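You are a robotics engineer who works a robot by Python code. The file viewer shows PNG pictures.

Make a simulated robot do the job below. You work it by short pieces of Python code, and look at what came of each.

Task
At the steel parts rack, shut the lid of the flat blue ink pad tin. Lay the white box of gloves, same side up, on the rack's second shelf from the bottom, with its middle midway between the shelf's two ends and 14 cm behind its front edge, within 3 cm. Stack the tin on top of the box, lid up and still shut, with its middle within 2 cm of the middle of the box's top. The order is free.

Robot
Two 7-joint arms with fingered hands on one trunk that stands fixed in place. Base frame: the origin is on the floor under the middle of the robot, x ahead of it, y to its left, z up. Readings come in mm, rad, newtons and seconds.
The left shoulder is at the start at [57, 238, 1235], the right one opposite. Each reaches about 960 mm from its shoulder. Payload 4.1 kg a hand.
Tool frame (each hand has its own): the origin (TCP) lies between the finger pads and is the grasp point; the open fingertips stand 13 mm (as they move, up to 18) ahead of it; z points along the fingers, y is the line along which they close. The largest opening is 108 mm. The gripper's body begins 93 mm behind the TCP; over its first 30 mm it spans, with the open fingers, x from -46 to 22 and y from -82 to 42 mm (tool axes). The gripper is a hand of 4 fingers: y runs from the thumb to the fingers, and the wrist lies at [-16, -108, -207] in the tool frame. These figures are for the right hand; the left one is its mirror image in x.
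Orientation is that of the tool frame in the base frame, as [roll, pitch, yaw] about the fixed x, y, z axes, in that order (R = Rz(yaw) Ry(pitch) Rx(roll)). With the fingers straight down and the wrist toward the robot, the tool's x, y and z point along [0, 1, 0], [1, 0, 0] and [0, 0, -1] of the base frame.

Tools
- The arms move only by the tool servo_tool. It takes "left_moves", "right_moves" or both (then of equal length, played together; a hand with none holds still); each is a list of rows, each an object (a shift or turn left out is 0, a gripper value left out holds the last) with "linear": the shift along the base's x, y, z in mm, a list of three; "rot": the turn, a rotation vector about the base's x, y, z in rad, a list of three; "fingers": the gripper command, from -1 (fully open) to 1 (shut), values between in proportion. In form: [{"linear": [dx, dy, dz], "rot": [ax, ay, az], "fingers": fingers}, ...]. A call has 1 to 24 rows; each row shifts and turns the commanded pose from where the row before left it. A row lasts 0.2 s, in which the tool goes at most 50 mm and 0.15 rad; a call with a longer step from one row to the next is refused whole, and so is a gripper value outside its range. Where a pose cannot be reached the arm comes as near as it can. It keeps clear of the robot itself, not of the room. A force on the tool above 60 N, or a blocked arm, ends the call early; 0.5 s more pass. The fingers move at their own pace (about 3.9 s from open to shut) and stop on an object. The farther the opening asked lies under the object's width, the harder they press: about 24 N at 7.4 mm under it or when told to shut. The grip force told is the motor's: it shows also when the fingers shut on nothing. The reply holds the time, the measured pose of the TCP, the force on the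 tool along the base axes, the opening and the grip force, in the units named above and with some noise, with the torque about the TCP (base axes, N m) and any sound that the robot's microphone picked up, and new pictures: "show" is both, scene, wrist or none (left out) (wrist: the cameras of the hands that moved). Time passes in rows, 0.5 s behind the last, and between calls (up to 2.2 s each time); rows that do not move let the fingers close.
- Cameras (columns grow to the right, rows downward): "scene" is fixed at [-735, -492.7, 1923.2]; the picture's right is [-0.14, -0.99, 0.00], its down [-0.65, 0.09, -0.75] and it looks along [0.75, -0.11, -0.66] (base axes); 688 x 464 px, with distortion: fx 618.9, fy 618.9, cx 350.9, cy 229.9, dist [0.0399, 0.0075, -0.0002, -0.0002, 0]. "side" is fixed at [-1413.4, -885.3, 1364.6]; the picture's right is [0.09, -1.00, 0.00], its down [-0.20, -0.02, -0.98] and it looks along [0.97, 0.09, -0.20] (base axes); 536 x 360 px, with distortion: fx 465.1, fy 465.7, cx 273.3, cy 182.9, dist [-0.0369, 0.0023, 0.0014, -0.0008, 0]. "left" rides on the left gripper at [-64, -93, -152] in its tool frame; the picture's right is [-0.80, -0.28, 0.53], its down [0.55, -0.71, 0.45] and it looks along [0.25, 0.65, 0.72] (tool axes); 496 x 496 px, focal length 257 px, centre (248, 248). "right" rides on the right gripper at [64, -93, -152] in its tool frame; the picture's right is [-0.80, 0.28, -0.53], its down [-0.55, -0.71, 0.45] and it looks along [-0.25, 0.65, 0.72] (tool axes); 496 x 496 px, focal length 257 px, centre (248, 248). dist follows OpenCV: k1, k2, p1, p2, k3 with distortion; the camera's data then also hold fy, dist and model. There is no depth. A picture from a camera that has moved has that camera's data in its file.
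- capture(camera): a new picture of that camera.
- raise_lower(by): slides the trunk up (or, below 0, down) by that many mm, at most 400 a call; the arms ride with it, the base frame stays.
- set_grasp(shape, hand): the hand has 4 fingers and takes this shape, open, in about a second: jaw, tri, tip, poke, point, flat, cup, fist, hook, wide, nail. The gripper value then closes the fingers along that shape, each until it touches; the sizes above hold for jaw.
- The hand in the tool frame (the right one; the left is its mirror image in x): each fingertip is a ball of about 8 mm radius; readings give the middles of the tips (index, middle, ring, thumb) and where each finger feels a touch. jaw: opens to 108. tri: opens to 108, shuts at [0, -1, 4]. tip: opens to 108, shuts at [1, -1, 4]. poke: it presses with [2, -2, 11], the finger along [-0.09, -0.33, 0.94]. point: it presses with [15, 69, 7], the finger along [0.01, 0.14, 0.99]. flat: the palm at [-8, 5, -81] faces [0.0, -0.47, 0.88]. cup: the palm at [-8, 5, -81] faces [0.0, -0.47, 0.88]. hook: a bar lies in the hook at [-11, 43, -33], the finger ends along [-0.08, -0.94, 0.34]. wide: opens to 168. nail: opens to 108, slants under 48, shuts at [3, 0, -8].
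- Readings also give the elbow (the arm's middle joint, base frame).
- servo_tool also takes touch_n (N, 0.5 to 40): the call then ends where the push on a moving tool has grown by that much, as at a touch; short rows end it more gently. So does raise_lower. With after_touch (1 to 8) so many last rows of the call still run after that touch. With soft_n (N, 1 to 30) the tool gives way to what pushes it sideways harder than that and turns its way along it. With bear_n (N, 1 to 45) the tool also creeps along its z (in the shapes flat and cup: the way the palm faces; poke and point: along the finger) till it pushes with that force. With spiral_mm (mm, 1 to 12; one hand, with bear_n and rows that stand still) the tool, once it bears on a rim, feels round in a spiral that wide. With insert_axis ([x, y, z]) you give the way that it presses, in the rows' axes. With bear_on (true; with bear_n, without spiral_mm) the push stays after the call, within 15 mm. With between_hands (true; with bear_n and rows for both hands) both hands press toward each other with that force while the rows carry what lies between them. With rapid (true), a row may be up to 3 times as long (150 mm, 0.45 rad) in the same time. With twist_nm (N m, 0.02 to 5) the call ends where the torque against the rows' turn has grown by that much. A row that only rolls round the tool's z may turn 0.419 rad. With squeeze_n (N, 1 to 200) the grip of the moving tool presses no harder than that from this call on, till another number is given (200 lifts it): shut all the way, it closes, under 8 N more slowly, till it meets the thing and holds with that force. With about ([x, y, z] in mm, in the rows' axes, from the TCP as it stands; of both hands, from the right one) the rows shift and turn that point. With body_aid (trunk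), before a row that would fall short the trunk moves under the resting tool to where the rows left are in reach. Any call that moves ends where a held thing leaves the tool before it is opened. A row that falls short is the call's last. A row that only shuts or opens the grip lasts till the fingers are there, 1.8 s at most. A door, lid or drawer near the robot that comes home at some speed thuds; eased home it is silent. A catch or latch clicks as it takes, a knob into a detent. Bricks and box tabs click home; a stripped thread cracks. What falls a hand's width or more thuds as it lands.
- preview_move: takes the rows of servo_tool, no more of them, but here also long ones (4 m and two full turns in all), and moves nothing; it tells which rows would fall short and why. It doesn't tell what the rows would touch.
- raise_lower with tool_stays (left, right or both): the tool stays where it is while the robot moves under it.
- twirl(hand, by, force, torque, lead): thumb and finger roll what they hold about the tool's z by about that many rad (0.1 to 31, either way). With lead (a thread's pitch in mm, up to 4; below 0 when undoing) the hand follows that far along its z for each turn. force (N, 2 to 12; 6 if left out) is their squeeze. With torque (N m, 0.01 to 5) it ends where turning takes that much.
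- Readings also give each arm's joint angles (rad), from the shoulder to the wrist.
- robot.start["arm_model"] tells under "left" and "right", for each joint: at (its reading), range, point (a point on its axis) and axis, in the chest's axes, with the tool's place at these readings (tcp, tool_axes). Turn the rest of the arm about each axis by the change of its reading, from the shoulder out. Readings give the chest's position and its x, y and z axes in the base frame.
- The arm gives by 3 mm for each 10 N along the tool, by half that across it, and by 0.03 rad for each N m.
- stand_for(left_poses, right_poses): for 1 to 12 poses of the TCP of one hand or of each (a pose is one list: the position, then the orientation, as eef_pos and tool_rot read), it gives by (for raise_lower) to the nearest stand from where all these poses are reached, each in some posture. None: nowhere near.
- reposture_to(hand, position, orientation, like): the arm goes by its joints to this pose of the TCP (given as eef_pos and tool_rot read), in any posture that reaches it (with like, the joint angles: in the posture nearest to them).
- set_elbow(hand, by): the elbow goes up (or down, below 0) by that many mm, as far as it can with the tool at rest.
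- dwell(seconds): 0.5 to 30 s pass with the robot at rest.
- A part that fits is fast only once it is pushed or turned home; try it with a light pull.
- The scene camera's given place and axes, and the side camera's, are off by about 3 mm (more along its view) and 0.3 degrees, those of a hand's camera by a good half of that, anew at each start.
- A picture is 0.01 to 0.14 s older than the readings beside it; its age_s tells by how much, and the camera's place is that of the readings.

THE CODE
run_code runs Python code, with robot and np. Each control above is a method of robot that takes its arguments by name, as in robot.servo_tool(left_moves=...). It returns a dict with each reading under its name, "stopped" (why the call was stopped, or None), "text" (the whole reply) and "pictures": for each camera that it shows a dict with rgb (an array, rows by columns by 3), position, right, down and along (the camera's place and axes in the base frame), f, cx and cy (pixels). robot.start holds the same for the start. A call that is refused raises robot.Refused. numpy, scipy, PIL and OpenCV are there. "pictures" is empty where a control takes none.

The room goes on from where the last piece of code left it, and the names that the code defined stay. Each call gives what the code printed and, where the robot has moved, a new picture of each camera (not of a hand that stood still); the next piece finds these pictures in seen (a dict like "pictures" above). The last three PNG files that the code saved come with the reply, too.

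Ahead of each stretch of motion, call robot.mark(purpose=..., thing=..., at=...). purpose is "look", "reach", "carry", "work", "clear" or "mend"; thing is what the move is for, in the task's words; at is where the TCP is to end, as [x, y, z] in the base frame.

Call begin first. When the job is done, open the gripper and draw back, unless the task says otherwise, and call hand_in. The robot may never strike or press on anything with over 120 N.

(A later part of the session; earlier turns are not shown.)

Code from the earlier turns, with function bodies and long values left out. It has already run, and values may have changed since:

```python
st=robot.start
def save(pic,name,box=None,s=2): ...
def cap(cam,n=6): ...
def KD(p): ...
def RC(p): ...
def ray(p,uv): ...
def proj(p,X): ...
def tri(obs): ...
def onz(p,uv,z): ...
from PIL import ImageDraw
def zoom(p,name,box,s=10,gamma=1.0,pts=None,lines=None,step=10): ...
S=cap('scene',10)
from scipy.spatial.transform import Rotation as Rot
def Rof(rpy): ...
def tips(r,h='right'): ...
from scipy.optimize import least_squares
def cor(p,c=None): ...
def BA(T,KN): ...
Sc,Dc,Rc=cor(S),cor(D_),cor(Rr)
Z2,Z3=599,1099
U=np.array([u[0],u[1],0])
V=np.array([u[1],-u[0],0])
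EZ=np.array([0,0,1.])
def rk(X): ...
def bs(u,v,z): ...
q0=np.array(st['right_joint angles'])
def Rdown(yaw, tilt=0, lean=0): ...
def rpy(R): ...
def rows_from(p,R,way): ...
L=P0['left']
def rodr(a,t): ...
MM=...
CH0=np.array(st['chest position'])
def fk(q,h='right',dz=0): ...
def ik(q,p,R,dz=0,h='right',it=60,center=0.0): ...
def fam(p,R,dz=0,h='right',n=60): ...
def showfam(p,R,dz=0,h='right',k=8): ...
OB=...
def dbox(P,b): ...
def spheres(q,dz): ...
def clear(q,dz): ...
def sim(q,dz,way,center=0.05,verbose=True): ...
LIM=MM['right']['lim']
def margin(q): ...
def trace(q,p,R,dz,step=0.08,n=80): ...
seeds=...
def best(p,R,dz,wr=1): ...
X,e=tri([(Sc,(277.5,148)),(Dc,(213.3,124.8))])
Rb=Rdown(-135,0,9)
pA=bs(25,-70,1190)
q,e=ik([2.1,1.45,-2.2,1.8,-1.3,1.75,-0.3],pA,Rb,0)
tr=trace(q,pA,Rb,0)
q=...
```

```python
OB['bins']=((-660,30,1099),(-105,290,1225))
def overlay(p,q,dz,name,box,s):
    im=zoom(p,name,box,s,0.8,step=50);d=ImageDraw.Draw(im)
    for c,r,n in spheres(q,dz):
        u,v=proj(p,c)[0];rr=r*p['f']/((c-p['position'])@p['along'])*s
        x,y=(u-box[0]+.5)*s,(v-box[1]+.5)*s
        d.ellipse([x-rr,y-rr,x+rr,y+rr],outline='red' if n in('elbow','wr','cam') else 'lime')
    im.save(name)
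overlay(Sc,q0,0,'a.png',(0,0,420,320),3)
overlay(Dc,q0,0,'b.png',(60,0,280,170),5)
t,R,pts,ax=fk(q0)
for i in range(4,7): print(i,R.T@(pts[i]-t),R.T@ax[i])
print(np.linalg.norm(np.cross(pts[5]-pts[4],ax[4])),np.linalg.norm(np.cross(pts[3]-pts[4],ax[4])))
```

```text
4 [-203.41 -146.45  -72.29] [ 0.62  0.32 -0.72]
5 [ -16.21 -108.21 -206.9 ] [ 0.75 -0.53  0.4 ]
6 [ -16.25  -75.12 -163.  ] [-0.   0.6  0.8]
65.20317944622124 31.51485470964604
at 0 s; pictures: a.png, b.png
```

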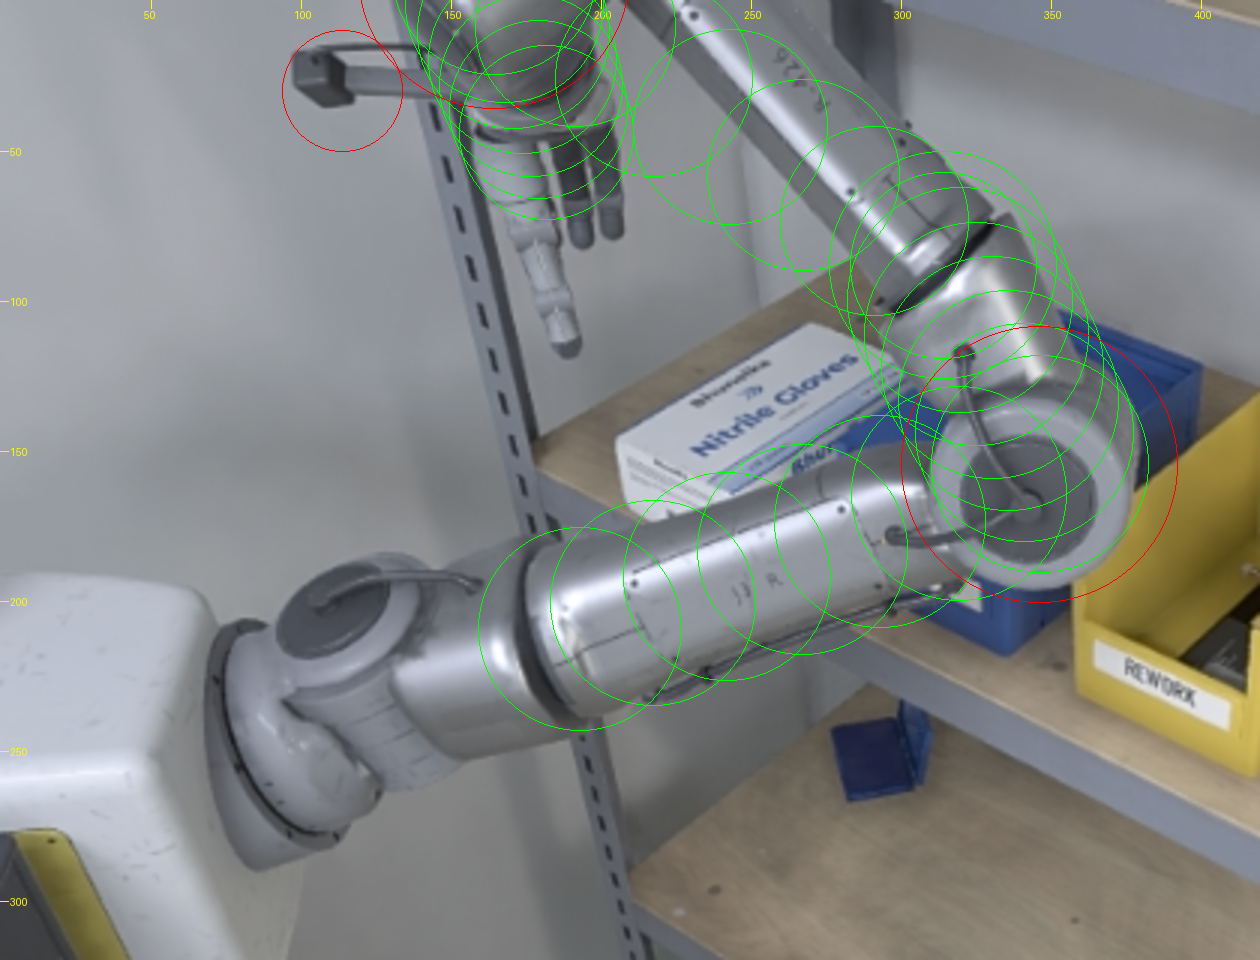

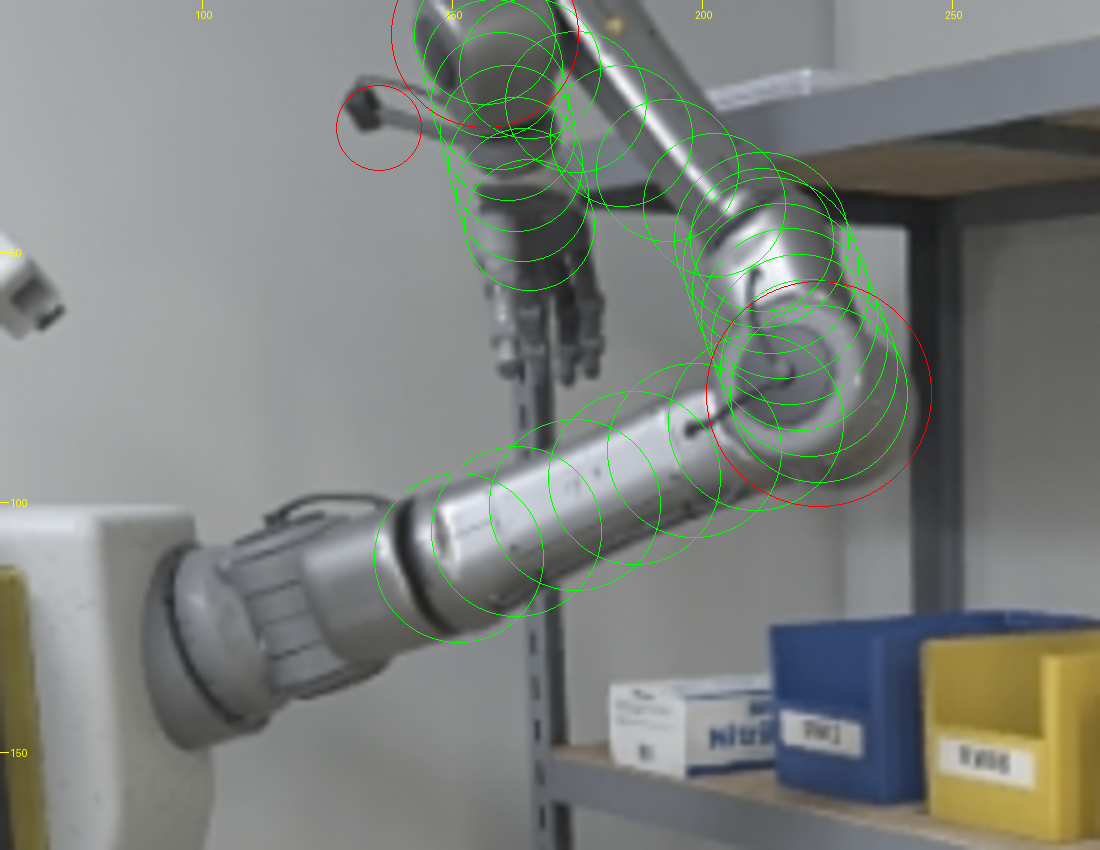

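```python
def spheres(q,dz):
    t,R,pts,ax=fk(q,'right',dz);S_=[]
    fe=pts[4]+ax[4]*((pts[5]-pts[4])@ax[4])*0.92
    for a,b,r,n in [(pts[2],pts[3],53,'upper'),(pts[3],pts[4],50,'fore0'),(pts[4],fe,42,'fore'),(fe,pts[5],42,'fore2'),(pts[5],t+R@[-12,-20,-95],45,'wrist')]:
        for s in np.linspace(0,1,7): S_.append((a+(b-a)*s,r,n))
    S_.append((pts[3],68,'elbow'));S_.append((pts[5],55,'wr'));S_.append((t+R@[66,-98,-158],22,'cam'))
    return S_
def rng(q,p,R,dz):
    q,e=ik(q,p,R,dz)
    if e>1e-3: return 'none'
    tr=trace(q,p,R,dz);f=lambda q:f'{q} e{rk(fk(q,"right",dz)[2][3]).round()} {clear(q,dz)}'
    return f(tr[0])+'\n            '+f(tr[len(tr)//2])+'\n            '+f(tr[-1])
for dz in (-60,0,120):
  for v in (-120,0,108):
    print(dz,v,'\t   ',rng([2.1-dz/240,1.45,-2.2+dz/240,1.8,-1.3,1.75,-0.3],bs(25,v,1140),Rdown(-135,0,10),dz))
print()
for dz in (-200,0,150):
  for v in (-120,0,108):
    print(dz,v,'\t   ',rng([0.2,1.4,0.2,2.2,1.8,-1.3,-0.2],bs(45,v,1140),Rdown(45,0,0),dz))
```

```text
-60 -120 	    [ 2.74  1.35 -2.53  2.26 -0.89  1.62  0.05] e[-211.  -78. 1478.] (42, 'sh4', 'elbow')
            [ 2.28  1.48 -1.96  2.27 -0.93  1.82  0.25] e[-213.  -20. 1407.] (79, 'postL', 'fore')
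            [ 1.85  1.48 -1.42  2.27 -0.92  1.97  0.4 ] e[-200.   16. 1350.] (58, 'bins', 'elbow')
-60 0 	    [ 2.58  1.46 -2.5   1.96 -1.08  1.77 -0.21] e[-227.  -47. 1437.] (45, 'postL', 'wr')
            [ 2.36  1.53 -2.2   1.97 -1.13  1.88 -0.15] e[-234.  -25. 1402.] (45, 'postL', 'wr')
            [ 2.13  1.57 -1.9   1.97 -1.16  1.97 -0.1 ] e[-237.   -9. 1373.] (45, 'postL', 'wr')
-60 108 	    [ 2.46  1.42 -2.52  1.64 -1.16  1.76 -0.51] e[-205.  -33. 1430.] (61, 'postL', 'wr')
            [ 2.27  1.49 -2.22  1.64 -1.25  1.89 -0.46] e[-218.  -14. 1396.] (61, 'postL', 'wr')
            [ 2.1   1.53 -1.98  1.64 -1.31  1.97 -0.43] e[-223.   -2. 1372.] (61, 'postL', 'wr')
0 -120 	    [ 2.56  1.33 -2.5   2.33 -0.99  1.47  0.14] e[-184.  -52. 1522.] (-6, 'sh4', 'elbow')
            [ 2.01  1.47 -1.81  2.34 -1.05  1.75  0.34] e[-197.    8. 1429.] (58, 'sh4', 'elbow')
            [ 1.49  1.41 -1.16  2.33 -1.04  1.97  0.51] e[-184.   43. 1346.] (53, 'bins', 'elbow')
0 0 	    [ 2.46  1.44 -2.51  2.03 -1.14  1.62 -0.16] e[-213.  -33. 1486.] (8, 'sh4', 'elbow')
            [ 2.06  1.55 -1.98  2.03 -1.22  1.83 -0.07] e[-231.   -1. 1423.] (45, 'postL', 'wr')
            [ 1.67  1.57 -1.5   2.03 -1.26  1.97 -0.01] e[-235.   17. 1377.] (45, 'postL', 'wr')
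0 108 	    [ 2.33  1.43 -2.49  1.7  -1.21  1.65 -0.44] e[-200.  -17. 1470.] (19, 'sh4', 'elbow')
            [ 2.04  1.52 -2.06  1.7  -1.32  1.82 -0.39] e[-219.    4. 1422.] (61, 'postL', 'wr')
            [ 1.73  1.55 -1.63  1.7  -1.4   1.96 -0.36] e[-228.   18. 1381.] (61, 'postL', 'wr')
120 -120 	    [ 2.21  1.16 -2.5   2.37 -1.23  1.16  0.31] e[ -98.   -7. 1599.] (-61, 'sh4', 'elbow')
            [ 1.66  1.35 -1.78  2.37 -1.33  1.58  0.47] e[-157.   44. 1481.] (6, 'sh4', 'elbow')
            [ 1.06  1.27 -1.03  2.36 -1.37  1.96  0.57] e[-174.   57. 1354.] (61, 'bins', 'elbow')
120 0 	    [ 2.16  1.34 -2.5   2.07 -1.27  1.34 -0.04] e[-163.    5. 1570.] (-68, 'sh4', 'elbow')
            [ 1.59  1.5  -1.74  2.08 -1.41  1.68  0.04] e[-213.   32. 1474.] (13, 'sh4', 'elbow')
            [ 1.03  1.44 -1.02  2.07 -1.5   1.96  0.08] e[-230.   42. 1386.] (45, 'postL', 'wr')
120 108 	    [ 2.09  1.34 -2.52  1.74 -1.25  1.37 -0.36] e[-162.   12. 1557.] (-68, 'sh4', 'elbow')
            [ 1.57  1.49 -1.74  1.75 -1.47  1.7  -0.28] e[-213.   34. 1469.] (18, 'sh4', 'elbow')
            [ 1.03  1.45 -1.01  1.74 -1.63  1.97 -0.28] e[-231.   41. 1388.] (61, 'postL', 'wr')

-200 -120 	    [-1.1   1.89  2.1   2.32  2.32 -1.34  0.34] e[-364.  -78. 1186.] (40, 'bins', 'elbow')
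            [ 0.18  1.88  0.89  2.33  2.38 -1.38  0.37] e[-358.  -66. 1177.] (28, 'bins', 'elbow')
            [ 1.09  1.27  0.4   2.39  2.28 -1.94  0.81] e[-196.   52. 1072.] (-68, 'sh3', 'elbow')
-200 0 	    [-1.11  1.92  1.87  2.04  2.25 -1.37  0.01] e[-353.  -68. 1185.] (29, 'bins', 'fore0')
            [ 0.1   1.91  0.7   2.06  2.31 -1.38  0.02] e[-353.  -65. 1183.] (27, 'bins', 'elbow')
            [ 0.89  1.34  0.34  2.13  2.06 -1.94  0.37] e[-236.   40. 1051.] (-62, 'sh3', 'elbow')
-200 108 	    [ 2.89  1.77 -2.4   1.8   2.31 -1.3  -0.33] e[-325.  -65. 1234.] (20, 'bins', 'fore0')
            [ 1.68  1.82 -1.04  1.82  2.23 -1.43 -0.23] e[-321.  -37. 1188.] (-19, 'bins', 'fore0')
            [ 0.93  1.34  0.19  1.82  1.89 -1.96  0.04] e[-228.   43. 1056.] (-67, 'sh3', 'elbow')
0 -120 	    none
0 0 	    [ 0.37  0.95  0.53  2.46  1.72 -1.96  0.22] e[-239.  -11. 1053.] (-56, 'sh3', 'elbow')
            [-0.18  1.59  0.58  2.43  1.86 -1.17  0.07] e[-386.  -56. 1254.] (22, 'bins', 'elbow')
            [-1.06  1.78  1.28  2.39  1.93 -0.9  -0.03] e[-392.  -85. 1347.] (64, 'bins', 'wrist')
0 108 	    [ 0.44  0.98  0.44  2.12  1.58 -1.95 -0.08] e[-227.    3. 1070.] (-68, 'sh3', 'elbow')
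            [-0.04  1.83  0.24  2.07  2.07 -0.99 -0.31] e[-359.  -49. 1336.] (63, 'bins', 'wrist')
            [-1.07  1.92  1.19  2.02  2.13 -0.91 -0.37] e[-352.  -59. 1367.] (63, 'bins', 'wrist')
150 -120 	    none
150 0 	    none
150 108 	    [ 0.25  0.66  0.44  2.15  1.24 -1.94 -0.37] e[-202.  -77. 1105.] (-21, 'bins', 'fore')
            [ 0.45  1.8  -0.69  2.16  1.85 -0.61 -0.34] e[-345.  -31. 1467.] (25, 'sh4', 'elbow')
            [ 2.11  1.77 -2.51  2.14  2.   -0.42 -0.49] e[-309.  -26. 1533.] (-34, 'sh4', 'elbow')
at 0 s; pictures: none, as the robot has not moved
```

```python
Rb=Rdown(-135.1,0,10);pA=bs(20,-90,1165)
qA,e=ik([2.05,1.5,-1.9,2.2,-1.1,1.82,0.2],pA,Rb,0);print(qA,e)
for s in np.linspace(0,1,11):
    q=q0+(qA-q0)*s;t,R,pts,ax=fk(q);print(rk(t).round(),rk(pts[3]).round(),clear(q,0))
for low in (-400,-450,-500):
  for yp in (-135,-90):
    Rt=Rdown(-85,5);Rp=Rdown(yp,0,10);print(low,yp)
    sim(qA,0,[('grasp',bs(34,108,1130),Rb,0),('lift',bs(34,108,1150),Rb,0),('out',bs(10,-135,1150),Rb,0),
     ('down',bs(10,-135,1150+low),Rb,low),('in',bs(-244,140,660),Rp,low),('place',bs(-244,140,630),Rp,low),('up',bs(-244,140,700),Rp,low),('tin0',bs(100,320,700),Rt,low),('tin',bs(140,283,612),Rt,low),('tinup',bs(140,283,690),Rt,low),('stack',bs(-244,140,675),Rdown(yp,5),low)])
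```

```text
[ 2.1   1.53 -1.87  2.25 -1.05  1.83  0.21] 1.3423418049556381e-05
[ -83. -148. 1414.] [-384. -101. 1391.] (77, 'sh4', 'fore0')
[ -56. -140. 1395.] [-370.  -85. 1392.] (58, 'sh4', 'fore')
[ -30. -133. 1375.] [-355.  -70. 1394.] (40, 'sh4', 'fore')
[  -6. -126. 1352.] [-339.  -56. 1396.] (25, 'sh4', 'fore')
[  15. -120. 1327.] [-323.  -44. 1400.] (15, 'sh4', 'fore')
[  32. -115. 1300.] [-306.  -33. 1404.] (12, 'sh4', 'fore')
[  43. -110. 1271.] [-289.  -24. 1409.] (23, 'sh4', 'fore')
[  48. -105. 1242.] [-272.  -16. 1414.] (46, 'sh4', 'fore')
[  46. -100. 1213.] [-255.  -11. 1420.] (66, 'sh4', 'fore0')
[  36.  -95. 1187.] [-239.   -6. 1427.] (60, 'sh4', 'elbow')
[  20.  -90. 1165.] [-222.   -4. 1435.] (52, 'sh4', 'elbow')
-400 -135
grasp    [ 1.92  1.51 -1.92  1.7  -1.34  1.84 -0.36] elb [-213.   13. 1407.] (39, 'postL', 'wr') 
lift     [ 1.95  1.52 -1.91  1.68 -1.33  1.89 -0.37] elb [-215.   10. 1412.] (53, 'postL', 'wr') 
out      [ 2.08  1.49 -1.83  2.39 -1.01  1.75  0.37] elb [-209.    0. 1437.] (41, 'postL', 'wr') 
down     [ 2.04  1.5  -1.79  2.39 -1.    1.76  0.38] elb [-208.    3. 1032.] (-68, 'sh3', 'elbow') 
in       [ 1.69  2.12 -1.88  1.77 -1.69  1.71 -0.88] elb [-403. -106.  951.] (-34, 'sh3', 'elbow') 
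place    [ 1.64  2.09 -1.93  1.77 -1.69  1.62 -0.84] elb [-398. -100.  953.] (69, 'sh3', 'fore0') 
up       [ 1.67  2.13 -1.76  1.75 -1.68  1.81 -0.92] elb [-405. -111.  955.] (50, 'sh3', 'fore0') 
tin0     [ 1.64  1.3  -1.67  1.2  -1.88  1.5  -1.4 ] elb [-138.   47.  958.] (20, 'sh3', 'elbow') 
tin      [ 1.55  1.2  -1.7   1.28 -1.91  1.44 -1.19] elb [-106.   57.  926.] (35, 'sh3', 'elbow') 
tinup    [ 1.66  1.24 -1.68  1.27 -1.87  1.54 -1.28] elb [-116.   48.  959.] (30, 'sh3', 'elbow') 
stack    [ 1.6   2.07 -1.76  1.85 -1.81  1.82 -0.74] elb [-390.  -93.  960.] (20, 'sh3', 'elbow') 
-400 -90
grasp    [ 1.92  1.51 -1.92  1.7  -1.34  1.84 -0.36] elb [-213.   13. 1407.] (39, 'postL', 'wr') 
lift     [ 1.95  1.52 -1.91  1.68 -1.33  1.89 -0.37] elb [-215.   10. 1412.] (53, 'postL', 'wr') 
out      [ 2.08  1.49 -1.83  2.39 -1.01  1.75  0.37] elb [-209.    0. 1437.] (41, 'postL', 'wr') 
down     [ 2.04  1.5  -1.79  2.39 -1.    1.76  0.38] elb [-208.    3. 1032.] (-68, 'sh3', 'elbow') 
in       [ 1.72  2.28 -1.86  1.9  -1.85  1.44 -1.61] elb [-436. -155.  938.] (-34, 'sh3', 'elbow') 
place    [ 1.69  2.25 -1.92  1.91 -1.87  1.36 -1.56] elb [-432. -148.  941.] (83, 'sh2', 'wrist') 
up       [ 1.69  2.29 -1.73  1.89 -1.8   1.53 -1.66] elb [-436. -159.  944.] (63, 'sh3', 'fore') 
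tin0     [ 1.64  1.3  -1.67  1.2  -1.88  1.5  -1.4 ] elb [-138.   47.  958.] (20, 'sh3', 'elbow') 
tin      [ 1.54  1.2  -1.69  1.28 -1.91  1.45 -1.19] elb [-106.   57.  925.] (36, 'sh3', 'elbow') 
tinup    [ 1.66  1.25 -1.67  1.27 -1.87  1.55 -1.28] elb [-116.   48.  959.] (30, 'sh3', 'elbow') 
stack    [ 1.57  2.31 -1.71  2.06 -1.99  1.4  -1.43] elb [-438. -171.  955.] (19, 'sh3', 'elbow') 
-450 -135
grasp    [ 1.92  1.51 -1.92  1.7  -1.34  1.84 -0.36] elb [-213.   13. 1407.] (39, 'postL', 'wr') 
lift     [ 1.95  1.52 -1.91  1.68 -1.33  1.89 -0.37] elb [-215.   10. 1412.] (53, 'postL', 'wr') 
out      [ 2.08  1.49 -1.83  2.39 -1.01  1.75  0.37] elb [-209.    0. 1437.] (41, 'postL', 'wr') 
down     [ 2.04  1.5  -1.79  2.39 -1.    1.76  0.38] elb [-208.    3.  982.] (-68, 'sh3', 'elbow') 
in       [ 1.64  2.14 -1.7   1.74 -1.67  1.83 -0.93] elb [-405. -113.  908.] (16, 'sh3', 'elbow') ERR 0.019
place    [ 1.6   2.12 -1.75  1.76 -1.67  1.74 -0.9 ] elb [-403. -110.  909.] (83, 'sh2', 'wrist') 
up       [ 1.62  2.14 -1.58  1.71 -1.67  1.93 -0.98] elb [-405. -114.  912.] (69, 'sh3', 'fore') 
tin0     [ 1.65  1.32 -1.54  1.17 -1.92  1.6  -1.48] elb [-142.   45.  915.] (68, 'sh3', 'fore') 
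tin      [ 1.56  1.24 -1.58  1.28 -1.93  1.55 -1.26] elb [-117.   54.  886.] (62, 'sh2', 'wrist') 
tinup    [ 1.68  1.26 -1.57  1.25 -1.9   1.65 -1.36] elb [-121.   45.  918.] (71, 'sh3', 'elbow') 
stack    [ 1.64  2.09 -1.65  1.83 -1.81  1.95 -0.82] elb [-395. -100.  911.] (63, 'sh3', 'elbow') 
-450 -90
grasp    [ 1.92  1.51 -1.92  1.7  -1.34  1.84 -0.36] elb [-213.   13. 1407.] (39, 'postL', 'wr') 
lift     [ 1.95  1.52 -1.91  1.68 -1.33  1.89 -0.37] elb [-215.   10. 1412.] (53, 'postL', 'wr') 
out      [ 2.08  1.49 -1.83  2.39 -1.01  1.75  0.37] elb [-209.    0. 1437.] (41, 'postL', 'wr') 
down     [ 2.04  1.5  -1.79  2.39 -1.    1.76  0.38] elb [-208.    3.  982.] (-68, 'sh3', 'elbow') 
in       [ 1.79  2.3  -1.76  1.88 -1.82  1.59 -1.69] elb [-439. -158.  882.] (16, 'sh3', 'elbow') 
place    [ 1.76  2.29 -1.82  1.9  -1.84  1.51 -1.64] elb [-438. -157.  884.] (83, 'sh2', 'wrist') 
up       [ 1.76  2.29 -1.63  1.85 -1.78  1.67 -1.73] elb [-437. -158.  890.] (66, 'sh3', 'fore') 
tin0     [ 1.69  1.31 -1.61  1.17 -1.89  1.58 -1.47] elb [-140.   42.  923.] (61, 'sh3', 'elbow') 
tin      [ 1.6   1.24 -1.65  1.28 -1.9   1.52 -1.25] elb [-115.   52.  894.] (62, 'sh2', 'wrist') 
tinup    [ 1.71  1.26 -1.63  1.24 -1.87  1.62 -1.35] elb [-119.   43.  925.] (64, 'sh3', 'elbow') 
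stack    [ 1.67  2.34 -1.63  2.03 -1.94  1.54 -1.54] elb [-444. -177.  895.] (57, 'sh3', 'elbow') 
-500 -135
grasp    [ 1.92  1.51 -1.92  1.7  -1.34  1.84 -0.36] elb [-213.   13. 1407.] (39, 'postL', 'wr') 
lift     [ 1.95  1.52 -1.91  1.68 -1.33  1.89 -0.37] elb [-215.   10. 1412.] (53, 'postL', 'wr') 
out      [ 2.08  1.49 -1.83  2.39 -1.01  1.75  0.37] elb [-209.    0. 1437.] (41, 'postL', 'wr') 
down     [ 2.04  1.5  -1.79  2.39 -1.    1.76  0.38] elb [-208.    3.  931.] (-68, 'sh3', 'elbow') 
in       [ 1.24  2.15 -1.26  1.7  -1.57  1.86 -0.99] elb [-397. -121.  890.] (66, 'sh3', 'elbow') ERR 0.089
place    [ 1.2   2.15 -1.32  1.73 -1.57  1.78 -0.95] elb [-396. -119.  890.] (83, 'sh2', 'wrist') 
up       [ 1.23  2.15 -1.15  1.65 -1.58  1.96 -1.04] elb [-396. -121.  894.] (69, 'sh3', 'fore') 
tin0     [ 1.63  1.31 -1.35  1.12 -2.01  1.73 -1.58] elb [-140.   44.  866.] (69, 'sh3', 'fore') ERR 0.053
tin      [ 1.54  1.26 -1.41  1.27 -1.99  1.68 -1.34] elb [-124.   53.  838.] (62, 'sh2', 'wrist') 
tinup    [ 1.67  1.26 -1.41  1.2  -1.97  1.76 -1.45] elb [-120.   44.  871.] (81, 'sh2', 'wrist') 
stack    [ 1.18  2.11 -1.14  1.78 -1.72  1.98 -0.88] elb [-388. -110.  892.] (84, 'sh3', 'fore') ERR 0.110
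-500 -90
grasp    [ 1.92  1.51 -1.92  1.7  -1.34  1.84 -0.36] elb [-213.   13. 1407.] (39, 'postL', 'wr') 
lift     [ 1.95  1.52 -1.91  1.68 -1.33  1.89 -0.37] elb [-215.   10. 1412.] (53, 'postL', 'wr') 
out      [ 2.08  1.49 -1.83  2.39 -1.01  1.75  0.37] elb [-209.    0. 1437.] (41, 'postL', 'wr') 
down     [ 2.04  1.5  -1.79  2.39 -1.    1.76  0.38] elb [-208.    3.  931.] (-68, 'sh3', 'elbow') 
in       [ 1.6   2.28 -1.51  1.83 -1.73  1.63 -1.73] elb [-433. -162.  860.] (65, 'sh3', 'elbow') ERR 0.059
place    [ 1.57  2.28 -1.57  1.86 -1.74  1.55 -1.69] elb [-433. -163.  861.] (83, 'sh2', 'wrist') 
up       [ 1.58  2.27 -1.39  1.78 -1.7   1.72 -1.78] elb [-430. -160.  866.] (68, 'sh3', 'fore') 
tin0     [ 1.64  1.31 -1.36  1.12 -2.01  1.72 -1.58] elb [-140.   44.  867.] (67, 'sh3', 'fore') 
tin      [ 1.55  1.26 -1.42  1.27 -1.99  1.67 -1.34] elb [-124.   53.  839.] (62, 'sh2', 'wrist') 
tinup    [ 1.68  1.26 -1.42  1.2  -1.96  1.76 -1.45] elb [-120.   44.  873.] (81, 'sh2', 'wrist') 
stack    [ 1.62  2.33 -1.46  1.98 -1.87  1.63 -1.61] elb [-441. -179.  856.] (84, 'sh3', 'fore')
at 0 s; pictures: none, as the robot has not moved
```

```python
def vmax(q,dz):
    S_=spheres(q,dz);P=rk(np.array([s[0] for s in S_]));return (P[:,1]+[s[1] for s in S_]).max()
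for dz in (0,-60):
  qs,e=ik(qA,bs(10,-135,1150),Rb,dz)
  for yaw in (-110,-90,-70,-45):
    a=np.radians(yaw+135);vv=-(105*abs(np.cos(a))+59*abs(np.sin(a))+35) if yaw<-46 else -115
    for uu in (-150,-240,-300):
        q=sim(qs,dz,[('x',bs(uu,vv,1160),Rdown(yaw,0,10),dz)],verbose=False)
        t,R,pts,ax=fk(q,'right',dz)
        print(dz,yaw,uu,round(vv),q,'elb',rk(pts[3]).round(),'vmax',round(vmax(q,dz)),'err',np.linalg.norm(t-bs(uu,vv,1160)).round())
print(rk(tri([(Sc,(672,437)),(Dc,(432,299))])[0]))
```

```text
0 -110 -150 -155 [ 1.41  2.32 -0.96  2.48 -1.13  1.94 -0.55] elb [-430. -184. 1394.] vmax -52 err 55.0
0 -110 -240 -155 [ 1.69  2.54 -1.2   2.48 -1.34  1.98 -1.07] elb [-468. -252. 1337.] vmax -62 err 75.0
0 -110 -300 -155 [ 1.78  2.54 -1.23  2.48 -1.45  1.98 -1.38] elb [-471. -246. 1319.] vmax -55 err 128.0
0 -90 -150 -151 [ 1.38  2.49 -0.91  2.48 -1.21  1.78 -1.05] elb [-447. -250. 1400.] vmax -73 err 65.0
0 -90 -240 -151 [ 1.87  2.54 -1.22  2.48 -1.39  1.98 -1.47] elb [-472. -241. 1305.] vmax -63 err 88.0
0 -90 -300 -151 [ 1.96  2.54 -1.21  2.48 -1.46  1.98 -1.77] elb [-472. -235. 1289.] vmax -54 err 141.0
0 -70 -150 -133 [ 1.59  2.54 -1.08  2.48 -1.32  1.73 -1.48] elb [-464. -259. 1358.] vmax -57 err 55.0
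0 -70 -240 -133 [ 2.05  2.54 -1.29  2.48 -1.45  1.98 -1.9 ] elb [-470. -224. 1271.] vmax -53 err 86.0
0 -70 -300 -133 [ 2.12  2.54 -1.24  2.48 -1.51  1.98 -2.19] elb [-469. -219. 1261.] vmax -50 err 140.0
0 -45 -150 -115 [ 2.16  2.54 -1.46  2.48 -1.43  1.89 -1.97] elb [-466. -210. 1250.] vmax -48 err 32.0
0 -45 -240 -115 [ 2.26  2.54 -1.38  2.48 -1.48  1.98 -2.41] elb [-462. -201. 1237.] vmax -50 err 83.0
0 -45 -300 -115 [ 2.28  2.54 -1.31  2.42 -1.5   1.98 -2.65] elb [-462. -201. 1236.] vmax -41 err 139.0
-60 -110 -150 -155 [ 1.22  2.4  -0.63  2.48 -0.99  1.97 -0.69] elb [-425. -220. 1368.] vmax -93 err 12.0
-60 -110 -240 -155 [ 1.58  2.54 -0.96  2.48 -1.19  1.98 -1.15] elb [-463. -262. 1303.] vmax -95 err 67.0
-60 -110 -300 -155 [ 1.71  2.54 -1.03  2.44 -1.3   1.98 -1.43] elb [-469. -255. 1277.] vmax -72 err 127.0
-60 -90 -150 -151 [ 1.35  2.47 -0.7   2.48 -1.07  1.91 -1.1 ] elb [-442. -245. 1350.] vmax -107 err 18.0
-60 -90 -240 -151 [ 1.75  2.54 -0.99  2.48 -1.25  1.98 -1.52] elb [-470. -254. 1270.] vmax -90 err 69.0
-60 -90 -300 -151 [ 1.87  2.54 -1.02  2.43 -1.34  1.98 -1.8 ] elb [-472. -246. 1249.] vmax -71 err 129.0
-60 -70 -150 -133 [ 1.49  2.53 -0.83  2.48 -1.17  1.81 -1.54] elb [-457. -263. 1323.] vmax -90 err 10.0
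-60 -70 -240 -133 [ 1.92  2.54 -1.08  2.44 -1.32  1.98 -1.91] elb [-472. -240. 1237.] vmax -73 err 65.0
-60 -70 -300 -133 [ 2.    2.54 -1.08  2.38 -1.39  1.98 -2.17] elb [-472. -234. 1223.] vmax -56 err 122.0
-60 -45 -150 -115 [ 1.77  2.54 -1.06  2.47 -1.24  1.76 -2.03] elb [-470. -251. 1266.] vmax -73 err 0.0
-60 -45 -240 -115 [ 2.13  2.54 -1.2   2.37 -1.35  1.98 -2.37] elb [-469. -219. 1200.] vmax -55 err 62.0
-60 -45 -300 -115 [ 2.16  2.54 -1.17  2.29 -1.4   1.98 -2.61] elb [-468. -217. 1196.] vmax -41 err 115.0
[-966.81  211.06  771.48]
at 0 s; pictures: none, as the robot has not moved
```

```python
for dz in (0,-60):
  qs,e=ik(qA,bs(10,-135,1150),Rb,dz)
  for yaw in (-125,-110,-90,-70):
    a=np.radians(yaw+135);vv=-(105*abs(np.cos(a))+59*abs(np.sin(a))+35) if yaw<-46 else -115
    for uu in (20,-30,-80):
        q=sim(qs,dz,[('x',bs(uu,vv,1160),Rdown(yaw,0,10),dz)],verbose=False)
        t,R,pts,ax=fk(q,'right',dz)
        print(dz,yaw,uu,round(vv),q,'elb',rk(pts[3]).round(),'vmax',round(vmax(q,dz)),'err',np.linalg.norm(t-bs(uu,vv,1160)).round())
```

```text
0 -125 20 -149 [ 2.12  1.43 -1.81  2.41 -1.    1.75  0.27] elb [-188.   -2. 1452.] vmax 66 err 0.0
0 -125 -30 -149 [ 2.15  1.6  -1.82  2.48 -1.02  1.81  0.23] elb [-250.  -15. 1434.] vmax 53 err 9.0
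0 -125 -80 -149 [ 2.25  1.81 -1.89  2.48 -1.05  1.92  0.14] elb [-318.  -41. 1403.] vmax 27 err 30.0
0 -110 20 -155 [ 2.13  1.41 -1.75  2.46 -1.05  1.76  0.1 ] elb [-181.   -3. 1457.] vmax 65 err 0.0
0 -110 -30 -155 [ 2.2   1.59 -1.81  2.48 -1.06  1.81  0.03] elb [-246.  -18. 1442.] vmax 50 err 27.0
0 -110 -80 -155 [ 2.4   1.81 -1.99  2.48 -1.1   1.92 -0.08] elb [-321.  -46. 1409.] vmax 22 err 47.0
0 -90 20 -151 [ 2.14  1.44 -1.7   2.48 -1.15  1.78 -0.21] elb [-191.   -6. 1456.] vmax 62 err 10.0
0 -90 -30 -151 [ 2.3   1.64 -1.85  2.48 -1.17  1.81 -0.32] elb [-265.  -29. 1445.] vmax 39 err 41.0
0 -90 -80 -151 [ 2.8   1.87 -2.32  2.48 -1.22  1.94 -0.46] elb [-341.  -59. 1399.] vmax 9 err 54.0
0 -70 20 -133 [ 2.14  1.55 -1.66  2.48 -1.29  1.77 -0.62] elb [-229.  -12. 1444.] vmax 56 err 17.0
0 -70 -30 -133 [ 2.39  1.76 -1.9   2.48 -1.31  1.81 -0.76] elb [-306.  -43. 1424.] vmax 25 err 43.0
0 -70 -80 -133 [ 2.85  2.04 -2.27  2.48 -1.36  1.98 -0.92] elb [-367.  -63. 1343.] vmax 5 err 51.0
-60 -125 20 -149 [ 2.23  1.47 -1.75  2.33 -0.88  1.88  0.22] elb [-204.  -16. 1407.] vmax 52 err 0.0
-60 -125 -30 -149 [ 2.26  1.63 -1.75  2.42 -0.88  1.96  0.19] elb [-261.  -27. 1384.] vmax 41 err 0.0
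-60 -125 -80 -149 [ 2.56  1.8  -2.03  2.48 -0.91  1.98  0.1 ] elb [-321.  -53. 1360.] vmax 15 err 16.0
-60 -110 20 -155 [ 2.23  1.45 -1.69  2.38 -0.93  1.9   0.02] elb [-200.  -17. 1411.] vmax 51 err 0.0
-60 -110 -30 -155 [ 2.26  1.62 -1.68  2.47 -0.92  1.97 -0.02] elb [-258.  -27. 1388.] vmax 41 err 0.0
-60 -110 -80 -155 [ 2.79  1.79 -2.2   2.48 -0.96  1.98 -0.15] elb [-326.  -62. 1369.] vmax 6 err 20.0
-60 -90 20 -151 [ 2.23  1.48 -1.62  2.42 -1.03  1.91 -0.3 ] elb [-211.  -19. 1408.] vmax 49 err 0.0
-60 -90 -30 -151 [ 2.28  1.66 -1.62  2.48 -1.02  1.98 -0.37] elb [-272.  -33. 1384.] vmax 35 err 6.0
-60 -90 -80 -151 [ 2.94  1.84 -2.27  2.48 -1.07  1.98 -0.52] elb [-339.  -66. 1356.] vmax 2 err 29.0
-60 -70 20 -133 [ 2.22  1.58 -1.56  2.43 -1.17  1.9  -0.72] elb [-244.  -23. 1393.] vmax 45 err 0.0
-60 -70 -30 -133 [ 2.26  1.76 -1.55  2.48 -1.15  1.97 -0.82] elb [-305.  -42. 1363.] vmax 26 err 5.0
-60 -70 -80 -133 [ 2.77  1.96 -2.    2.48 -1.19  1.98 -0.96] elb [-359.  -65. 1315.] vmax 3 err 35.0
at 0 s; pictures: none, as the robot has not moved
```

```python
import time
from scipy.sparse import lil_matrix
LO=np.array([b[0] for b in OB.values()],float);HI=np.array([b[1] for b in OB.values()],float)
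def sdf(P):
    d=np.maximum(LO[None]-P[:,None],P[:,None]-HI[None]);return (np.linalg.norm(np.maximum(d,0),axis=-1)+np.minimum(d.max(-1),0)).min(1)
def optcarry(dz1,dz2,lean,yp=None,N1=12,N2=10):
    Rb=Rdown(-135.1,0,lean);pg=bs(34.5,108,1130)
    bp=np.array([bs(u,v,z) for u in (-24,34,93) for v in (3,55,108,160,213) for z in (1099,1163)]);bl=(bp-pg)@Rb;upl=Rb.T@EZ
    qs,e=ik([2.3,1.5,-2.2,1.65,-1.25,1.85,-0.45],pg+[0,0,25],Rb,dz1)
    qm,e=ik([1.6,2.3,-1,2.3,-1.1,1.8,-1.4],bs(-110,-140,1220+dz1+60),Rdown(-70,0,lean),dz1)
    qe,e=ik([1.76,2.29,-1.82,1.9,-1.84,1.51,-1.64],bs(-244.5,140,655),Rdown(-90 if yp is None else yp,0,lean),dz2)
    Q=np.vstack([np.linspace(qs,qm,N1+1),np.linspace(qm,qe,N2+1)[1:]]);N=len(Q)
    def one(k,q):
        dz=dz1 if k<=N1 else dz2
        t,R,pts,ax=fk(q,'right',dz);S_=spheres(q,dz);P=rk(np.array([s[0] for s in S_]));r=np.array([s[1] for s in S_]);B=rk(t+bl@R.T)
        up=R@upl
        res=[np.maximum(0.2-np.minimum(q-LIM[:,0],LIM[:,1]-q),0)*8,[np.linalg.norm(np.maximum(45-(sdf(P)-r),0))/25],[np.linalg.norm(np.maximum(24-sdf(B),0))/10],up[:2]*4]
        ex=np.zeros(6)
        if k==0: ex=np.r_[(t-pg-[0,0,25]),Rot.from_matrix(R@Rb.T).as_rotvec()*200]
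        if k==N1: ex[:2]=max((P[:,1]+r).max()+45,0)/8,max(B[:,1].max()+30,0)/4
        if k==N-1:
            ex[:5]=np.r_[t-bs(-244.5,140,655),up[:2]*200]
            if yp is not None: ex[5]=(np.arctan2(R[1,1],R[0,1])-np.radians(yp))*200
        return np.concatenate(res+[ex]),t-[0,0,dz]
    def f(x):
        Q=x.reshape(N,7);o=[one(k,Q[k]) for k in range(N)]
        Tt=np.array([a[1] for a in o])
        return np.concatenate([np.r_[o[k][0],(Q[k]-Q[k-1])*1.5*(k>0),(Tt[k]-Tt[k-1])/80*(k>0)] for k in range(N)])
    m=len(f(Q.ravel()))//N;sp=lil_matrix((m*N,7*N),dtype=int)
    for k in range(N): sp[m*k:m*k+m,max(0,7*k-7):7*k+7]=1
    s=least_squares(f,Q.ravel(),jac_sparsity=sp,max_nfev=80);Q=s.x.reshape(N,7);print('cost',s.cost)
    for k,q in enumerate(Q):
        dz=dz1 if k<=N1 else dz2;t,R,pts,ax=fk(q,'right',dz)
        if k%2==0: print(k,q,rk(t).round(),'yaw',round(np.degrees(np.arctan2(R[1,1],R[0,1]))),'up',np.degrees([R@upl@U,R@upl@V]).round(),'e',rk(pts[3]).round(),clear(q,dz))
    return Q
t_=time.time()
Q1=optcarry(-60,-460,10);print(time.time()-t_)
Q2=optcarry(-40,-440,10,-45)
```

```text
cost 2.6638233564958167
0 [ 2.39  1.43 -2.38  1.6  -1.19  1.85 -0.49] [  35.  108. 1155.] yaw -135 up [-0. -0.] e [-203.  -25. 1421.] (53, 'postL', 'wr')
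2 [ 2.35  1.53 -2.15  1.83 -1.37  1.82 -0.82] [  49.   71. 1157.] yaw -104 up [-2.  0.] e [-233.  -25. 1403.] (45, 'postL', 'wr')
4 [ 2.19  1.67 -1.8   2.04 -1.47  1.83 -1.1 ] [  45.   28. 1160.] yaw -78 up [-3.  0.] e [-272.  -24. 1368.] (43, 'postL', 'cam')
6 [ 1.94  1.77 -1.42  2.2  -1.47  1.82 -1.32] [  31.  -16. 1159.] yaw -59 up [-2.  0.] e [-301.  -28. 1341.] (62, 'bins', 'elbow')
8 [ 1.67  1.89 -1.08  2.31 -1.41  1.82 -1.45] [  -4.  -42. 1158.] yaw -52 up [-2.  0.] e [-341.  -52. 1325.] (61, 'bins', 'elbow')
10 [ 1.46  2.01 -0.82  2.32 -1.33  1.81 -1.54] [ -35.  -58. 1172.] yaw -51 up [-2.  1.] e [-373.  -86. 1328.] (70, 'bins', 'wrist')
12 [ 1.39  2.11 -0.66  2.34 -1.21  1.81 -1.7 ] [ -59.  -89. 1194.] yaw -45 up [0. 1.] e [-394. -121. 1337.] (97, 'bins', 'wrist')
14 [ 1.38  2.26 -0.8   2.33 -1.29  1.81 -1.57] [-102.  -60.  780.] yaw -64 up [-0. -0.] e [-420. -168.  940.] (44, 'sh3', 'fore')
16 [ 1.44  2.35 -1.04  2.33 -1.43  1.75 -1.53] [-139.  -28.  743.] yaw -74 up [ 0. -1.] e [-436. -193.  928.] (43, 'sh3', 'fore')
18 [ 1.5   2.34 -1.25  2.2  -1.57  1.72 -1.56] [-172.   27.  719.] yaw -82 up [0. 0.] e [-438. -187.  916.] (46, 'sh3', 'fore')
20 [ 1.57  2.32 -1.45  2.04 -1.68  1.67 -1.59] [-208.   85.  691.] yaw -88 up [-0.  0.] e [-437. -175.  904.] (73, 'sh3', 'fore')
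22 [ 1.6   2.27 -1.63  1.87 -1.76  1.56 -1.6 ] [-244.  140.  655.] yaw -94 up [ 0. -0.] e [-432. -157.  897.] (108, 'sh3', 'fore')
13.976603269577026
cost 3.2587542779036154
0 [ 2.32  1.45 -2.33  1.63 -1.21  1.83 -0.46] [  35.  108. 1155.] yaw -135 up [-0. -0.] e [-204.  -18. 1430.] (53, 'postL', 'wr')
2 [ 2.25  1.55 -2.06  1.84 -1.38  1.82 -0.74] [  48.   71. 1157.] yaw -107 up [-2. -0.] e [-233.  -16. 1408.] (45, 'postL', 'wr')
4 [ 2.08  1.66 -1.74  2.04 -1.48  1.83 -0.99] [  45.   32. 1161.] yaw -83 up [-3.  0.] e [-269.  -17. 1379.] (44, 'postL', 'cam')
6 [ 1.84  1.77 -1.38  2.2  -1.49  1.83 -1.18] [  27.   -6. 1161.] yaw -67 up [-4.  0.] e [-301.  -25. 1354.] (72, 'bins', 'elbow')
8 [ 1.59  1.89 -1.06  2.31 -1.44  1.82 -1.33] [  -6.  -34. 1162.] yaw -59 up [-3.  1.] e [-339.  -49. 1342.] (69, 'bins', 'wrist')
10 [ 1.42  2.   -0.8   2.32 -1.34  1.82 -1.48] [ -33.  -55. 1186.] yaw -54 up [-2.  1.] e [-370.  -83. 1348.] (75, 'bins', 'wrist')
12 [ 1.37  2.1  -0.64  2.34 -1.21  1.81 -1.68] [ -55.  -89. 1214.] yaw -45 up [0. 1.] e [-391. -116. 1357.] (93, 'sh4', 'fore')
14 [ 1.42  2.24 -0.78  2.33 -1.27  1.79 -1.69] [-90. -65. 808.] yaw -55 up [-0. -0.] e [-418. -161.  956.] (44, 'sh3', 'fore')
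16 [ 1.5   2.37 -1.03  2.36 -1.39  1.63 -1.84] [-119.  -41.  771.] yaw -53 up [-0. -2.] e [-442. -203.  941.] (41, 'sh3', 'fore')
18 [ 1.54  2.37 -1.34  2.23 -1.54  1.47 -2.04] [-145.   25.  723.] yaw -52 up [1. 1.] e [-444. -196.  928.] (44, 'sh3', 'fore')
20 [ 1.58  2.37 -1.53  2.02 -1.59  1.33 -2.29] [-187.   92.  701.] yaw -49 up [0. 1.] e [-447. -193.  917.] (69, 'sh3', 'fore')
22 [ 1.59  2.4  -1.74  1.85 -1.59  1.1  -2.56] [-244.  140.  655.] yaw -45 up [0. 0.] e [-452. -200.  908.] (108, 'sh2', 'wrist')
at 0 s; pictures: none, as the robot has not moved
```

```python
from scipy.interpolate import PchipInterpolator
def par(r,h='right'):
    R=Rof(r[h+'_tool_rot']);a=Rot.from_matrix(Rdown(0).T@R).as_euler('ZYX',degrees=True)
    return np.r_[rk(r[h+'_eef_pos']),-a[0],a[1],a[2]]
def pose(w): return bs(*w[:3]),Rdown(*w[3:6])
def path(ws,mm=35,rad=0.12,ramp=2.0,n=None):
    ws=np.array(ws,float)
    def dist(a,b):
        pa,Ra=pose(a);pb,Rb_=pose(b);return max(np.linalg.norm(pa-pb)/mm,Rot.from_matrix(Ra.T@Rb_).magnitude()/rad,1e-6)
    s=np.r_[0,np.cumsum([dist(a,b) for a,b in zip(ws,ws[1:])])];f=PchipInterpolator(s,ws)
    ss=np.linspace(0,s[-1],150);pp=f(ss);L_=np.r_[0,np.cumsum([dist(a,b) for a,b in zip(pp,pp[1:])])]
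    if n is None: n=int(np.ceil(L_[-1]+ramp))
    k=np.arange(n)+.5;w=np.minimum(1,np.minimum(k,n-k)/max(ramp,.5));c=np.cumsum(w)/w.sum()
    return f(np.interp(c*L_[-1],L_,ss))
def mkrows(w0,P_):
    p,R=pose(w0);return rows_from(p,R,[pose(w)+((w[6],) if len(w)>6 else ()) for w in P_])
def simp(q,dz,P_,every=2):
    for i,w in enumerate(P_):
        q,e=ik(q,*pose(w),dz,center=0.03)
        if i%every==0 or i==len(P_)-1: print(i,w.round(1),q,rk(fk(q,'right',dz)[2][3]).round(),clear(q,dz),'ERR %.3f'%e if e>2e-3 else '')
    return q
def rep(r):
    q=np.array(r['right_joint angles']);dz=r['chest position'][2]-CH0[2]
    print('t',r['time'],'stopped',r['stopped'],'par',par(r).round(1),'F',r['right_contact_force'],'T',r['right_wrist_torque'],'w',r['right_grip_width'],r['right_gripper_force'])
    print('  q',q,'elb',rk(r['right_elbow']).round(),'dz',round(dz),clear(q,dz),'tips',r['right_fingertips'])
    for k in r:
        if k not in st: print('  ',k,':',r[k])
    return q,dz
w0=par(st);w0[2]-=60;print(w0)
PA=path([w0,(-25,-70,1255,-50,0,7),(32,45,1203,-97,0,11),(35,100,1182,-124,0,11),(34.5,108,1130,-135.1,0,10)],rad=0.14)
simp(q0,-60,PA,1)
```

```text
[ -83.02 -148.96 1352.6     0.13    0.06   -0.03]
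0 [ -80.9 -146.8 1348.1   -1.8    0.1    0.3] [ 1.69  2.03 -0.43  2.04 -0.97  1.95 -2.38] [-386. -104. 1330.] (99, 'sh4', 'fore') 
1 [ -74.4 -139.9 1335.    -7.4    0.     1.2] [ 1.65  2.01 -0.42  2.08 -1.01  1.96 -2.28] [-381.  -99. 1332.] (99, 'sh4', 'fore') 
2 [ -65.8 -129.6 1318.2  -15.     0.     2.4] [ 1.52  1.99 -0.33  2.12 -1.06  1.98 -2.15] [-375.  -93. 1335.] (97, 'sh4', 'fore') ERR 0.006
3 [ -57.1 -118.2 1302.3  -22.6    0.     3.5] [ 1.54  1.92 -0.37  2.15 -1.12  1.98 -1.98] [-356.  -71. 1334.] (81, 'bins', 'elbow') ERR 0.095
4 [ -48.3 -105.9 1287.6  -30.2    0.     4.6] [ 1.83  1.89 -0.72  2.18 -1.18  1.98 -1.84] [-346.  -63. 1338.] (78, 'bins', 'elbow') ERR 0.125
5 [ -39.4  -92.7 1274.   -37.8    0.     5.6] [ 2.07  1.87 -1.04  2.2  -1.23  1.98 -1.72] [-339.  -59. 1343.] (80, 'bins', 'elbow') ERR 0.130
6 [ -30.4  -78.7 1261.7  -45.4    0.     6.5] [ 2.3   1.85 -1.36  2.2  -1.28  1.98 -1.6 ] [-333.  -57. 1350.] (72, 'sh4', 'fore') ERR 0.121
7 [ -21.2  -63.9 1250.8  -53.     0.     7.3] [ 2.51  1.82 -1.68  2.19 -1.32  1.98 -1.49] [-327.  -58. 1361.] (63, 'sh4', 'fore') ERR 0.093
8 [ -10.3  -46.8 1240.9  -60.6    0.     8.2] [ 2.67  1.77 -1.95  2.15 -1.35  1.98 -1.39] [-319.  -60. 1375.] (54, 'sh4', 'fore') ERR 0.044
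9 [   1.4  -27.8 1231.8  -68.3    0.     9.1] [ 2.66  1.73 -2.04  2.1  -1.36  1.98 -1.29] [-306.  -57. 1387.] (46, 'sh4', 'fore') ERR 0.005
10 [  12.8   -7.8 1223.5  -75.9    0.     9.9] [ 2.61  1.68 -2.07  2.04 -1.37  1.96 -1.19] [-292.  -53. 1395.] (45, 'sh4', 'fore') 
11 [  22.6   12.3 1215.7  -83.5    0.    10.5] [ 2.56  1.64 -2.09  1.97 -1.37  1.94 -1.1 ] [-277.  -47. 1402.] (51, 'sh4', 'fore') 
12 [  29.5   31.5 1208.3  -91.2    0.    10.9] [ 2.51  1.6  -2.12  1.91 -1.36  1.93 -1.01] [-264.  -43. 1406.] (50, 'postL', 'cam') 
13 [  32.3   49.2 1201.4  -98.9    0.    11. ] [ 2.47  1.57 -2.14  1.85 -1.35  1.93 -0.92] [-253.  -38. 1408.] (55, 'postL', 'cam') 
14 [  33.6   67.2 1196.6 -106.5    0.    11. ] [ 2.43  1.55 -2.15  1.78 -1.34  1.93 -0.84] [-243.  -34. 1410.] (56, 'postL', 'wr') 
15 [  34.5   84.4 1192.1 -114.2    0.    11. ] [ 2.4   1.52 -2.17  1.71 -1.32  1.94 -0.76] [-232.  -30. 1410.] (50, 'postL', 'wr') 
16 [  35.    97.5 1185.  -121.9    0.    11. ] [ 2.36  1.5  -2.19  1.65 -1.29  1.94 -0.67] [-223.  -25. 1409.] (50, 'postL', 'wr') 
17 [  34.9  104.9 1163.3 -129.4    0.    10.7] [ 2.31  1.48 -2.21  1.63 -1.26  1.91 -0.55] [-215.  -19. 1405.] (51, 'postL', 'wr') 
18 [  34.6  107.5 1138.3 -133.7    0.    10.2] [ 2.26  1.47 -2.22  1.63 -1.25  1.87 -0.47] [-210.  -13. 1399.] (52, 'postL', 'wr') 
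19 [  34.5  108.  1130.  -135.1    0.    10. ] [ 2.24  1.47 -2.22  1.64 -1.24  1.86 -0.44] [-208.  -11. 1396.] (53, 'postL', 'wr')
at 0 s; pictures: none, as the robot has not moved
```

```python
WA=[(-62,-108,1225,-28,0,10),(-5,-38,1190,-58,0,13),(36,52,1186,-97,0,13),(35,100,1174,-124,0,12),(34.5,108,1130,-135.1,0,10)]
PA=path([w0]+WA,mm=40,rad=0.14)
simp(q0,-60,PA,1)
```

```text
0 [ -82.8 -147.4 1343.1   -1.4    0.1    0.7] [ 1.69  2.06 -0.46  2.06 -0.96  1.92 -2.41] [-394. -113. 1328.] (102, 'sh4', 'fore') 
1 [ -81.1 -142.1 1314.9   -6.1    0.     2.9] [ 1.66  2.14 -0.53  2.13 -0.97  1.86 -2.38] [-409. -134. 1324.] (106, 'sh4', 'fore') 
2 [ -76.6 -132.8 1278.   -12.9    0.     5.8] [ 1.62  2.19 -0.61  2.22 -1.01  1.8  -2.29] [-418. -149. 1323.] (104, 'sh4', 'fore') 
3 [ -70.1 -121.4 1246.7  -20.2    0.     8.2] [ 1.56  2.2  -0.65  2.28 -1.06  1.76 -2.17] [-417. -151. 1327.] (103, 'sh4', 'fore') 
4 [ -62.3 -108.5 1225.6  -27.7    0.    10. ] [ 1.48  2.17 -0.66  2.3  -1.11  1.75 -2.03] [-410. -142. 1333.] (101, 'sh4', 'fore') 
5 [ -50.8  -93.2 1212.2  -35.3    0.    11.1] [ 1.4   2.1  -0.63  2.3  -1.17  1.78 -1.87] [-393. -119. 1337.] (96, 'sh4', 'fore') 
6 [ -34.6  -75.1 1201.3  -43.     0.    12.1] [ 1.33  1.99 -0.59  2.27 -1.24  1.86 -1.69] [-367.  -83. 1332.] (88, 'bins', 'elbow') 
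7 [ -17.9  -55.9 1193.6  -50.6    0.    12.8] [ 1.3   1.87 -0.58  2.23 -1.31  1.95 -1.52] [-338.  -48. 1321.] (55, 'bins', 'elbow') 
8 [  -4.6  -37.3 1189.9  -58.3    0.    13. ] [ 1.49  1.81 -0.81  2.18 -1.36  1.98 -1.4 ] [-318.  -32. 1321.] (46, 'bins', 'elbow') ERR 0.023
9 [   6.4  -19.  1188.8  -66.     0.    13. ] [ 1.72  1.77 -1.11  2.13 -1.39  1.98 -1.29] [-304.  -26. 1331.] (52, 'bins', 'elbow') ERR 0.031
10 [  17.3   -0.4 1188.1  -73.7    0.    13. ] [ 1.91  1.73 -1.36  2.07 -1.41  1.98 -1.19] [-291.  -23. 1344.] (62, 'bins', 'elbow') ERR 0.023
11 [  26.7   17.9 1187.6  -81.4    0.    13. ] [ 2.04  1.69 -1.55  2.   -1.42  1.98 -1.1 ] [-278.  -21. 1356.] (57, 'postL', 'cam') ERR 0.012
12 [  33.4   35.4 1187.   -89.1    0.    13. ] [ 2.11  1.65 -1.68  1.93 -1.41  1.98 -1.01] [-266.  -19. 1365.] (50, 'postL', 'cam') ERR 0.005
13 [  36.    51.7 1186.   -96.8    0.    13. ] [ 2.16  1.63 -1.78  1.86 -1.4   1.98 -0.93] [-257.  -18. 1373.] (57, 'postL', 'cam') ERR 0.003
14 [  35.9   67.5 1184.4 -104.5    0.    12.9] [ 2.19  1.6  -1.86  1.8  -1.39  1.98 -0.84] [-249.  -17. 1378.] (61, 'postL', 'wr') 
15 [  35.6   82.7 1181.7 -112.2    0.    12.7] [ 2.21  1.57 -1.93  1.74 -1.37  1.98 -0.76] [-241.  -16. 1383.] (56, 'postL', 'wr') 
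16 [  35.2   95.2 1177.3 -119.9    0.    12.3] [ 2.21  1.55 -1.98  1.68 -1.34  1.98 -0.67] [-232.  -14. 1386.] (54, 'postL', 'wr') 
17 [  34.8  103.2 1165.6 -127.6    0.    11.6] [ 2.18  1.53 -2.    1.64 -1.31  1.97 -0.56] [-223.   -9. 1384.] (54, 'postL', 'wr') 
18 [  34.6  107.1 1139.6 -133.2    0.    10.4] [ 2.13  1.51 -2.02  1.64 -1.3   1.94 -0.45] [-216.   -3. 1378.] (53, 'postL', 'wr') 
19 [  34.5  108.  1130.  -135.1    0.    10. ] [ 2.11  1.5  -2.03  1.64 -1.29  1.93 -0.42] [-213.   -1. 1376.] (53, 'postL', 'wr')
at 0 s; pictures: none, as the robot has not moved
```

```python
robot.mark(purpose='reach',thing='white box of gloves',at=bs(34.5,108,1130).tolist())
r=robot.set_grasp(shape='wide',hand='right');rep(r)
r=robot.raise_lower(by=-60);q,dz=rep(r)
w0=par(r);PA=path([w0]+WA,mm=40,rad=0.14)
print(robot.preview_move(right_moves=mkrows(w0,PA))['text'])
```

```text
t 0.9 stopped None par [ -83.  -148.4 1412.9    0.1    0.2   -0. ] F [-0.6, -0.2, 0.3] T [-0.02, 0.04, 0.03] w 164.7 0.2
  q [ 1.7   2.02 -0.43  2.02 -0.97  1.96 -2.42] elb [-386. -104. 1390.] dz 0 (77, 'sh4', 'fore0') tips [[9.2, 89.7, -17.5], [-10.2, 88.5, -14.9], [-27.9, 90.3, -20.6], [-10.3, -90.1, -16.1]]
t 2.2 stopped None par [ -83.8 -147.8 1352.9    0.1    0.2   -0. ] F [0.2, -0.9, -0.4] T [0.02, 0.0, -0.01] w 167.9 0.1
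  q [ 1.69  2.02 -0.41  2.02 -0.97  1.96 -2.41] elb [-382. -101. 1330.] dz -60 (97, 'sh4', 'fore') tips [[9.4, 91.6, -20.3], [-9.8, 91.5, -19.5], [-28.4, 92.1, -22.9], [-11.3, -89.5, -17.4]]
every row is in reach
right fingertips at the last pose, as now bent (base frame): [[429.0, -514.0, 1134.0], [417.0, -500.0, 1133.0], [403.0, -489.0, 1137.0], [542.0, -373.0, 1163.0]]
at 2 s; pictures: scene, right, left, side
```

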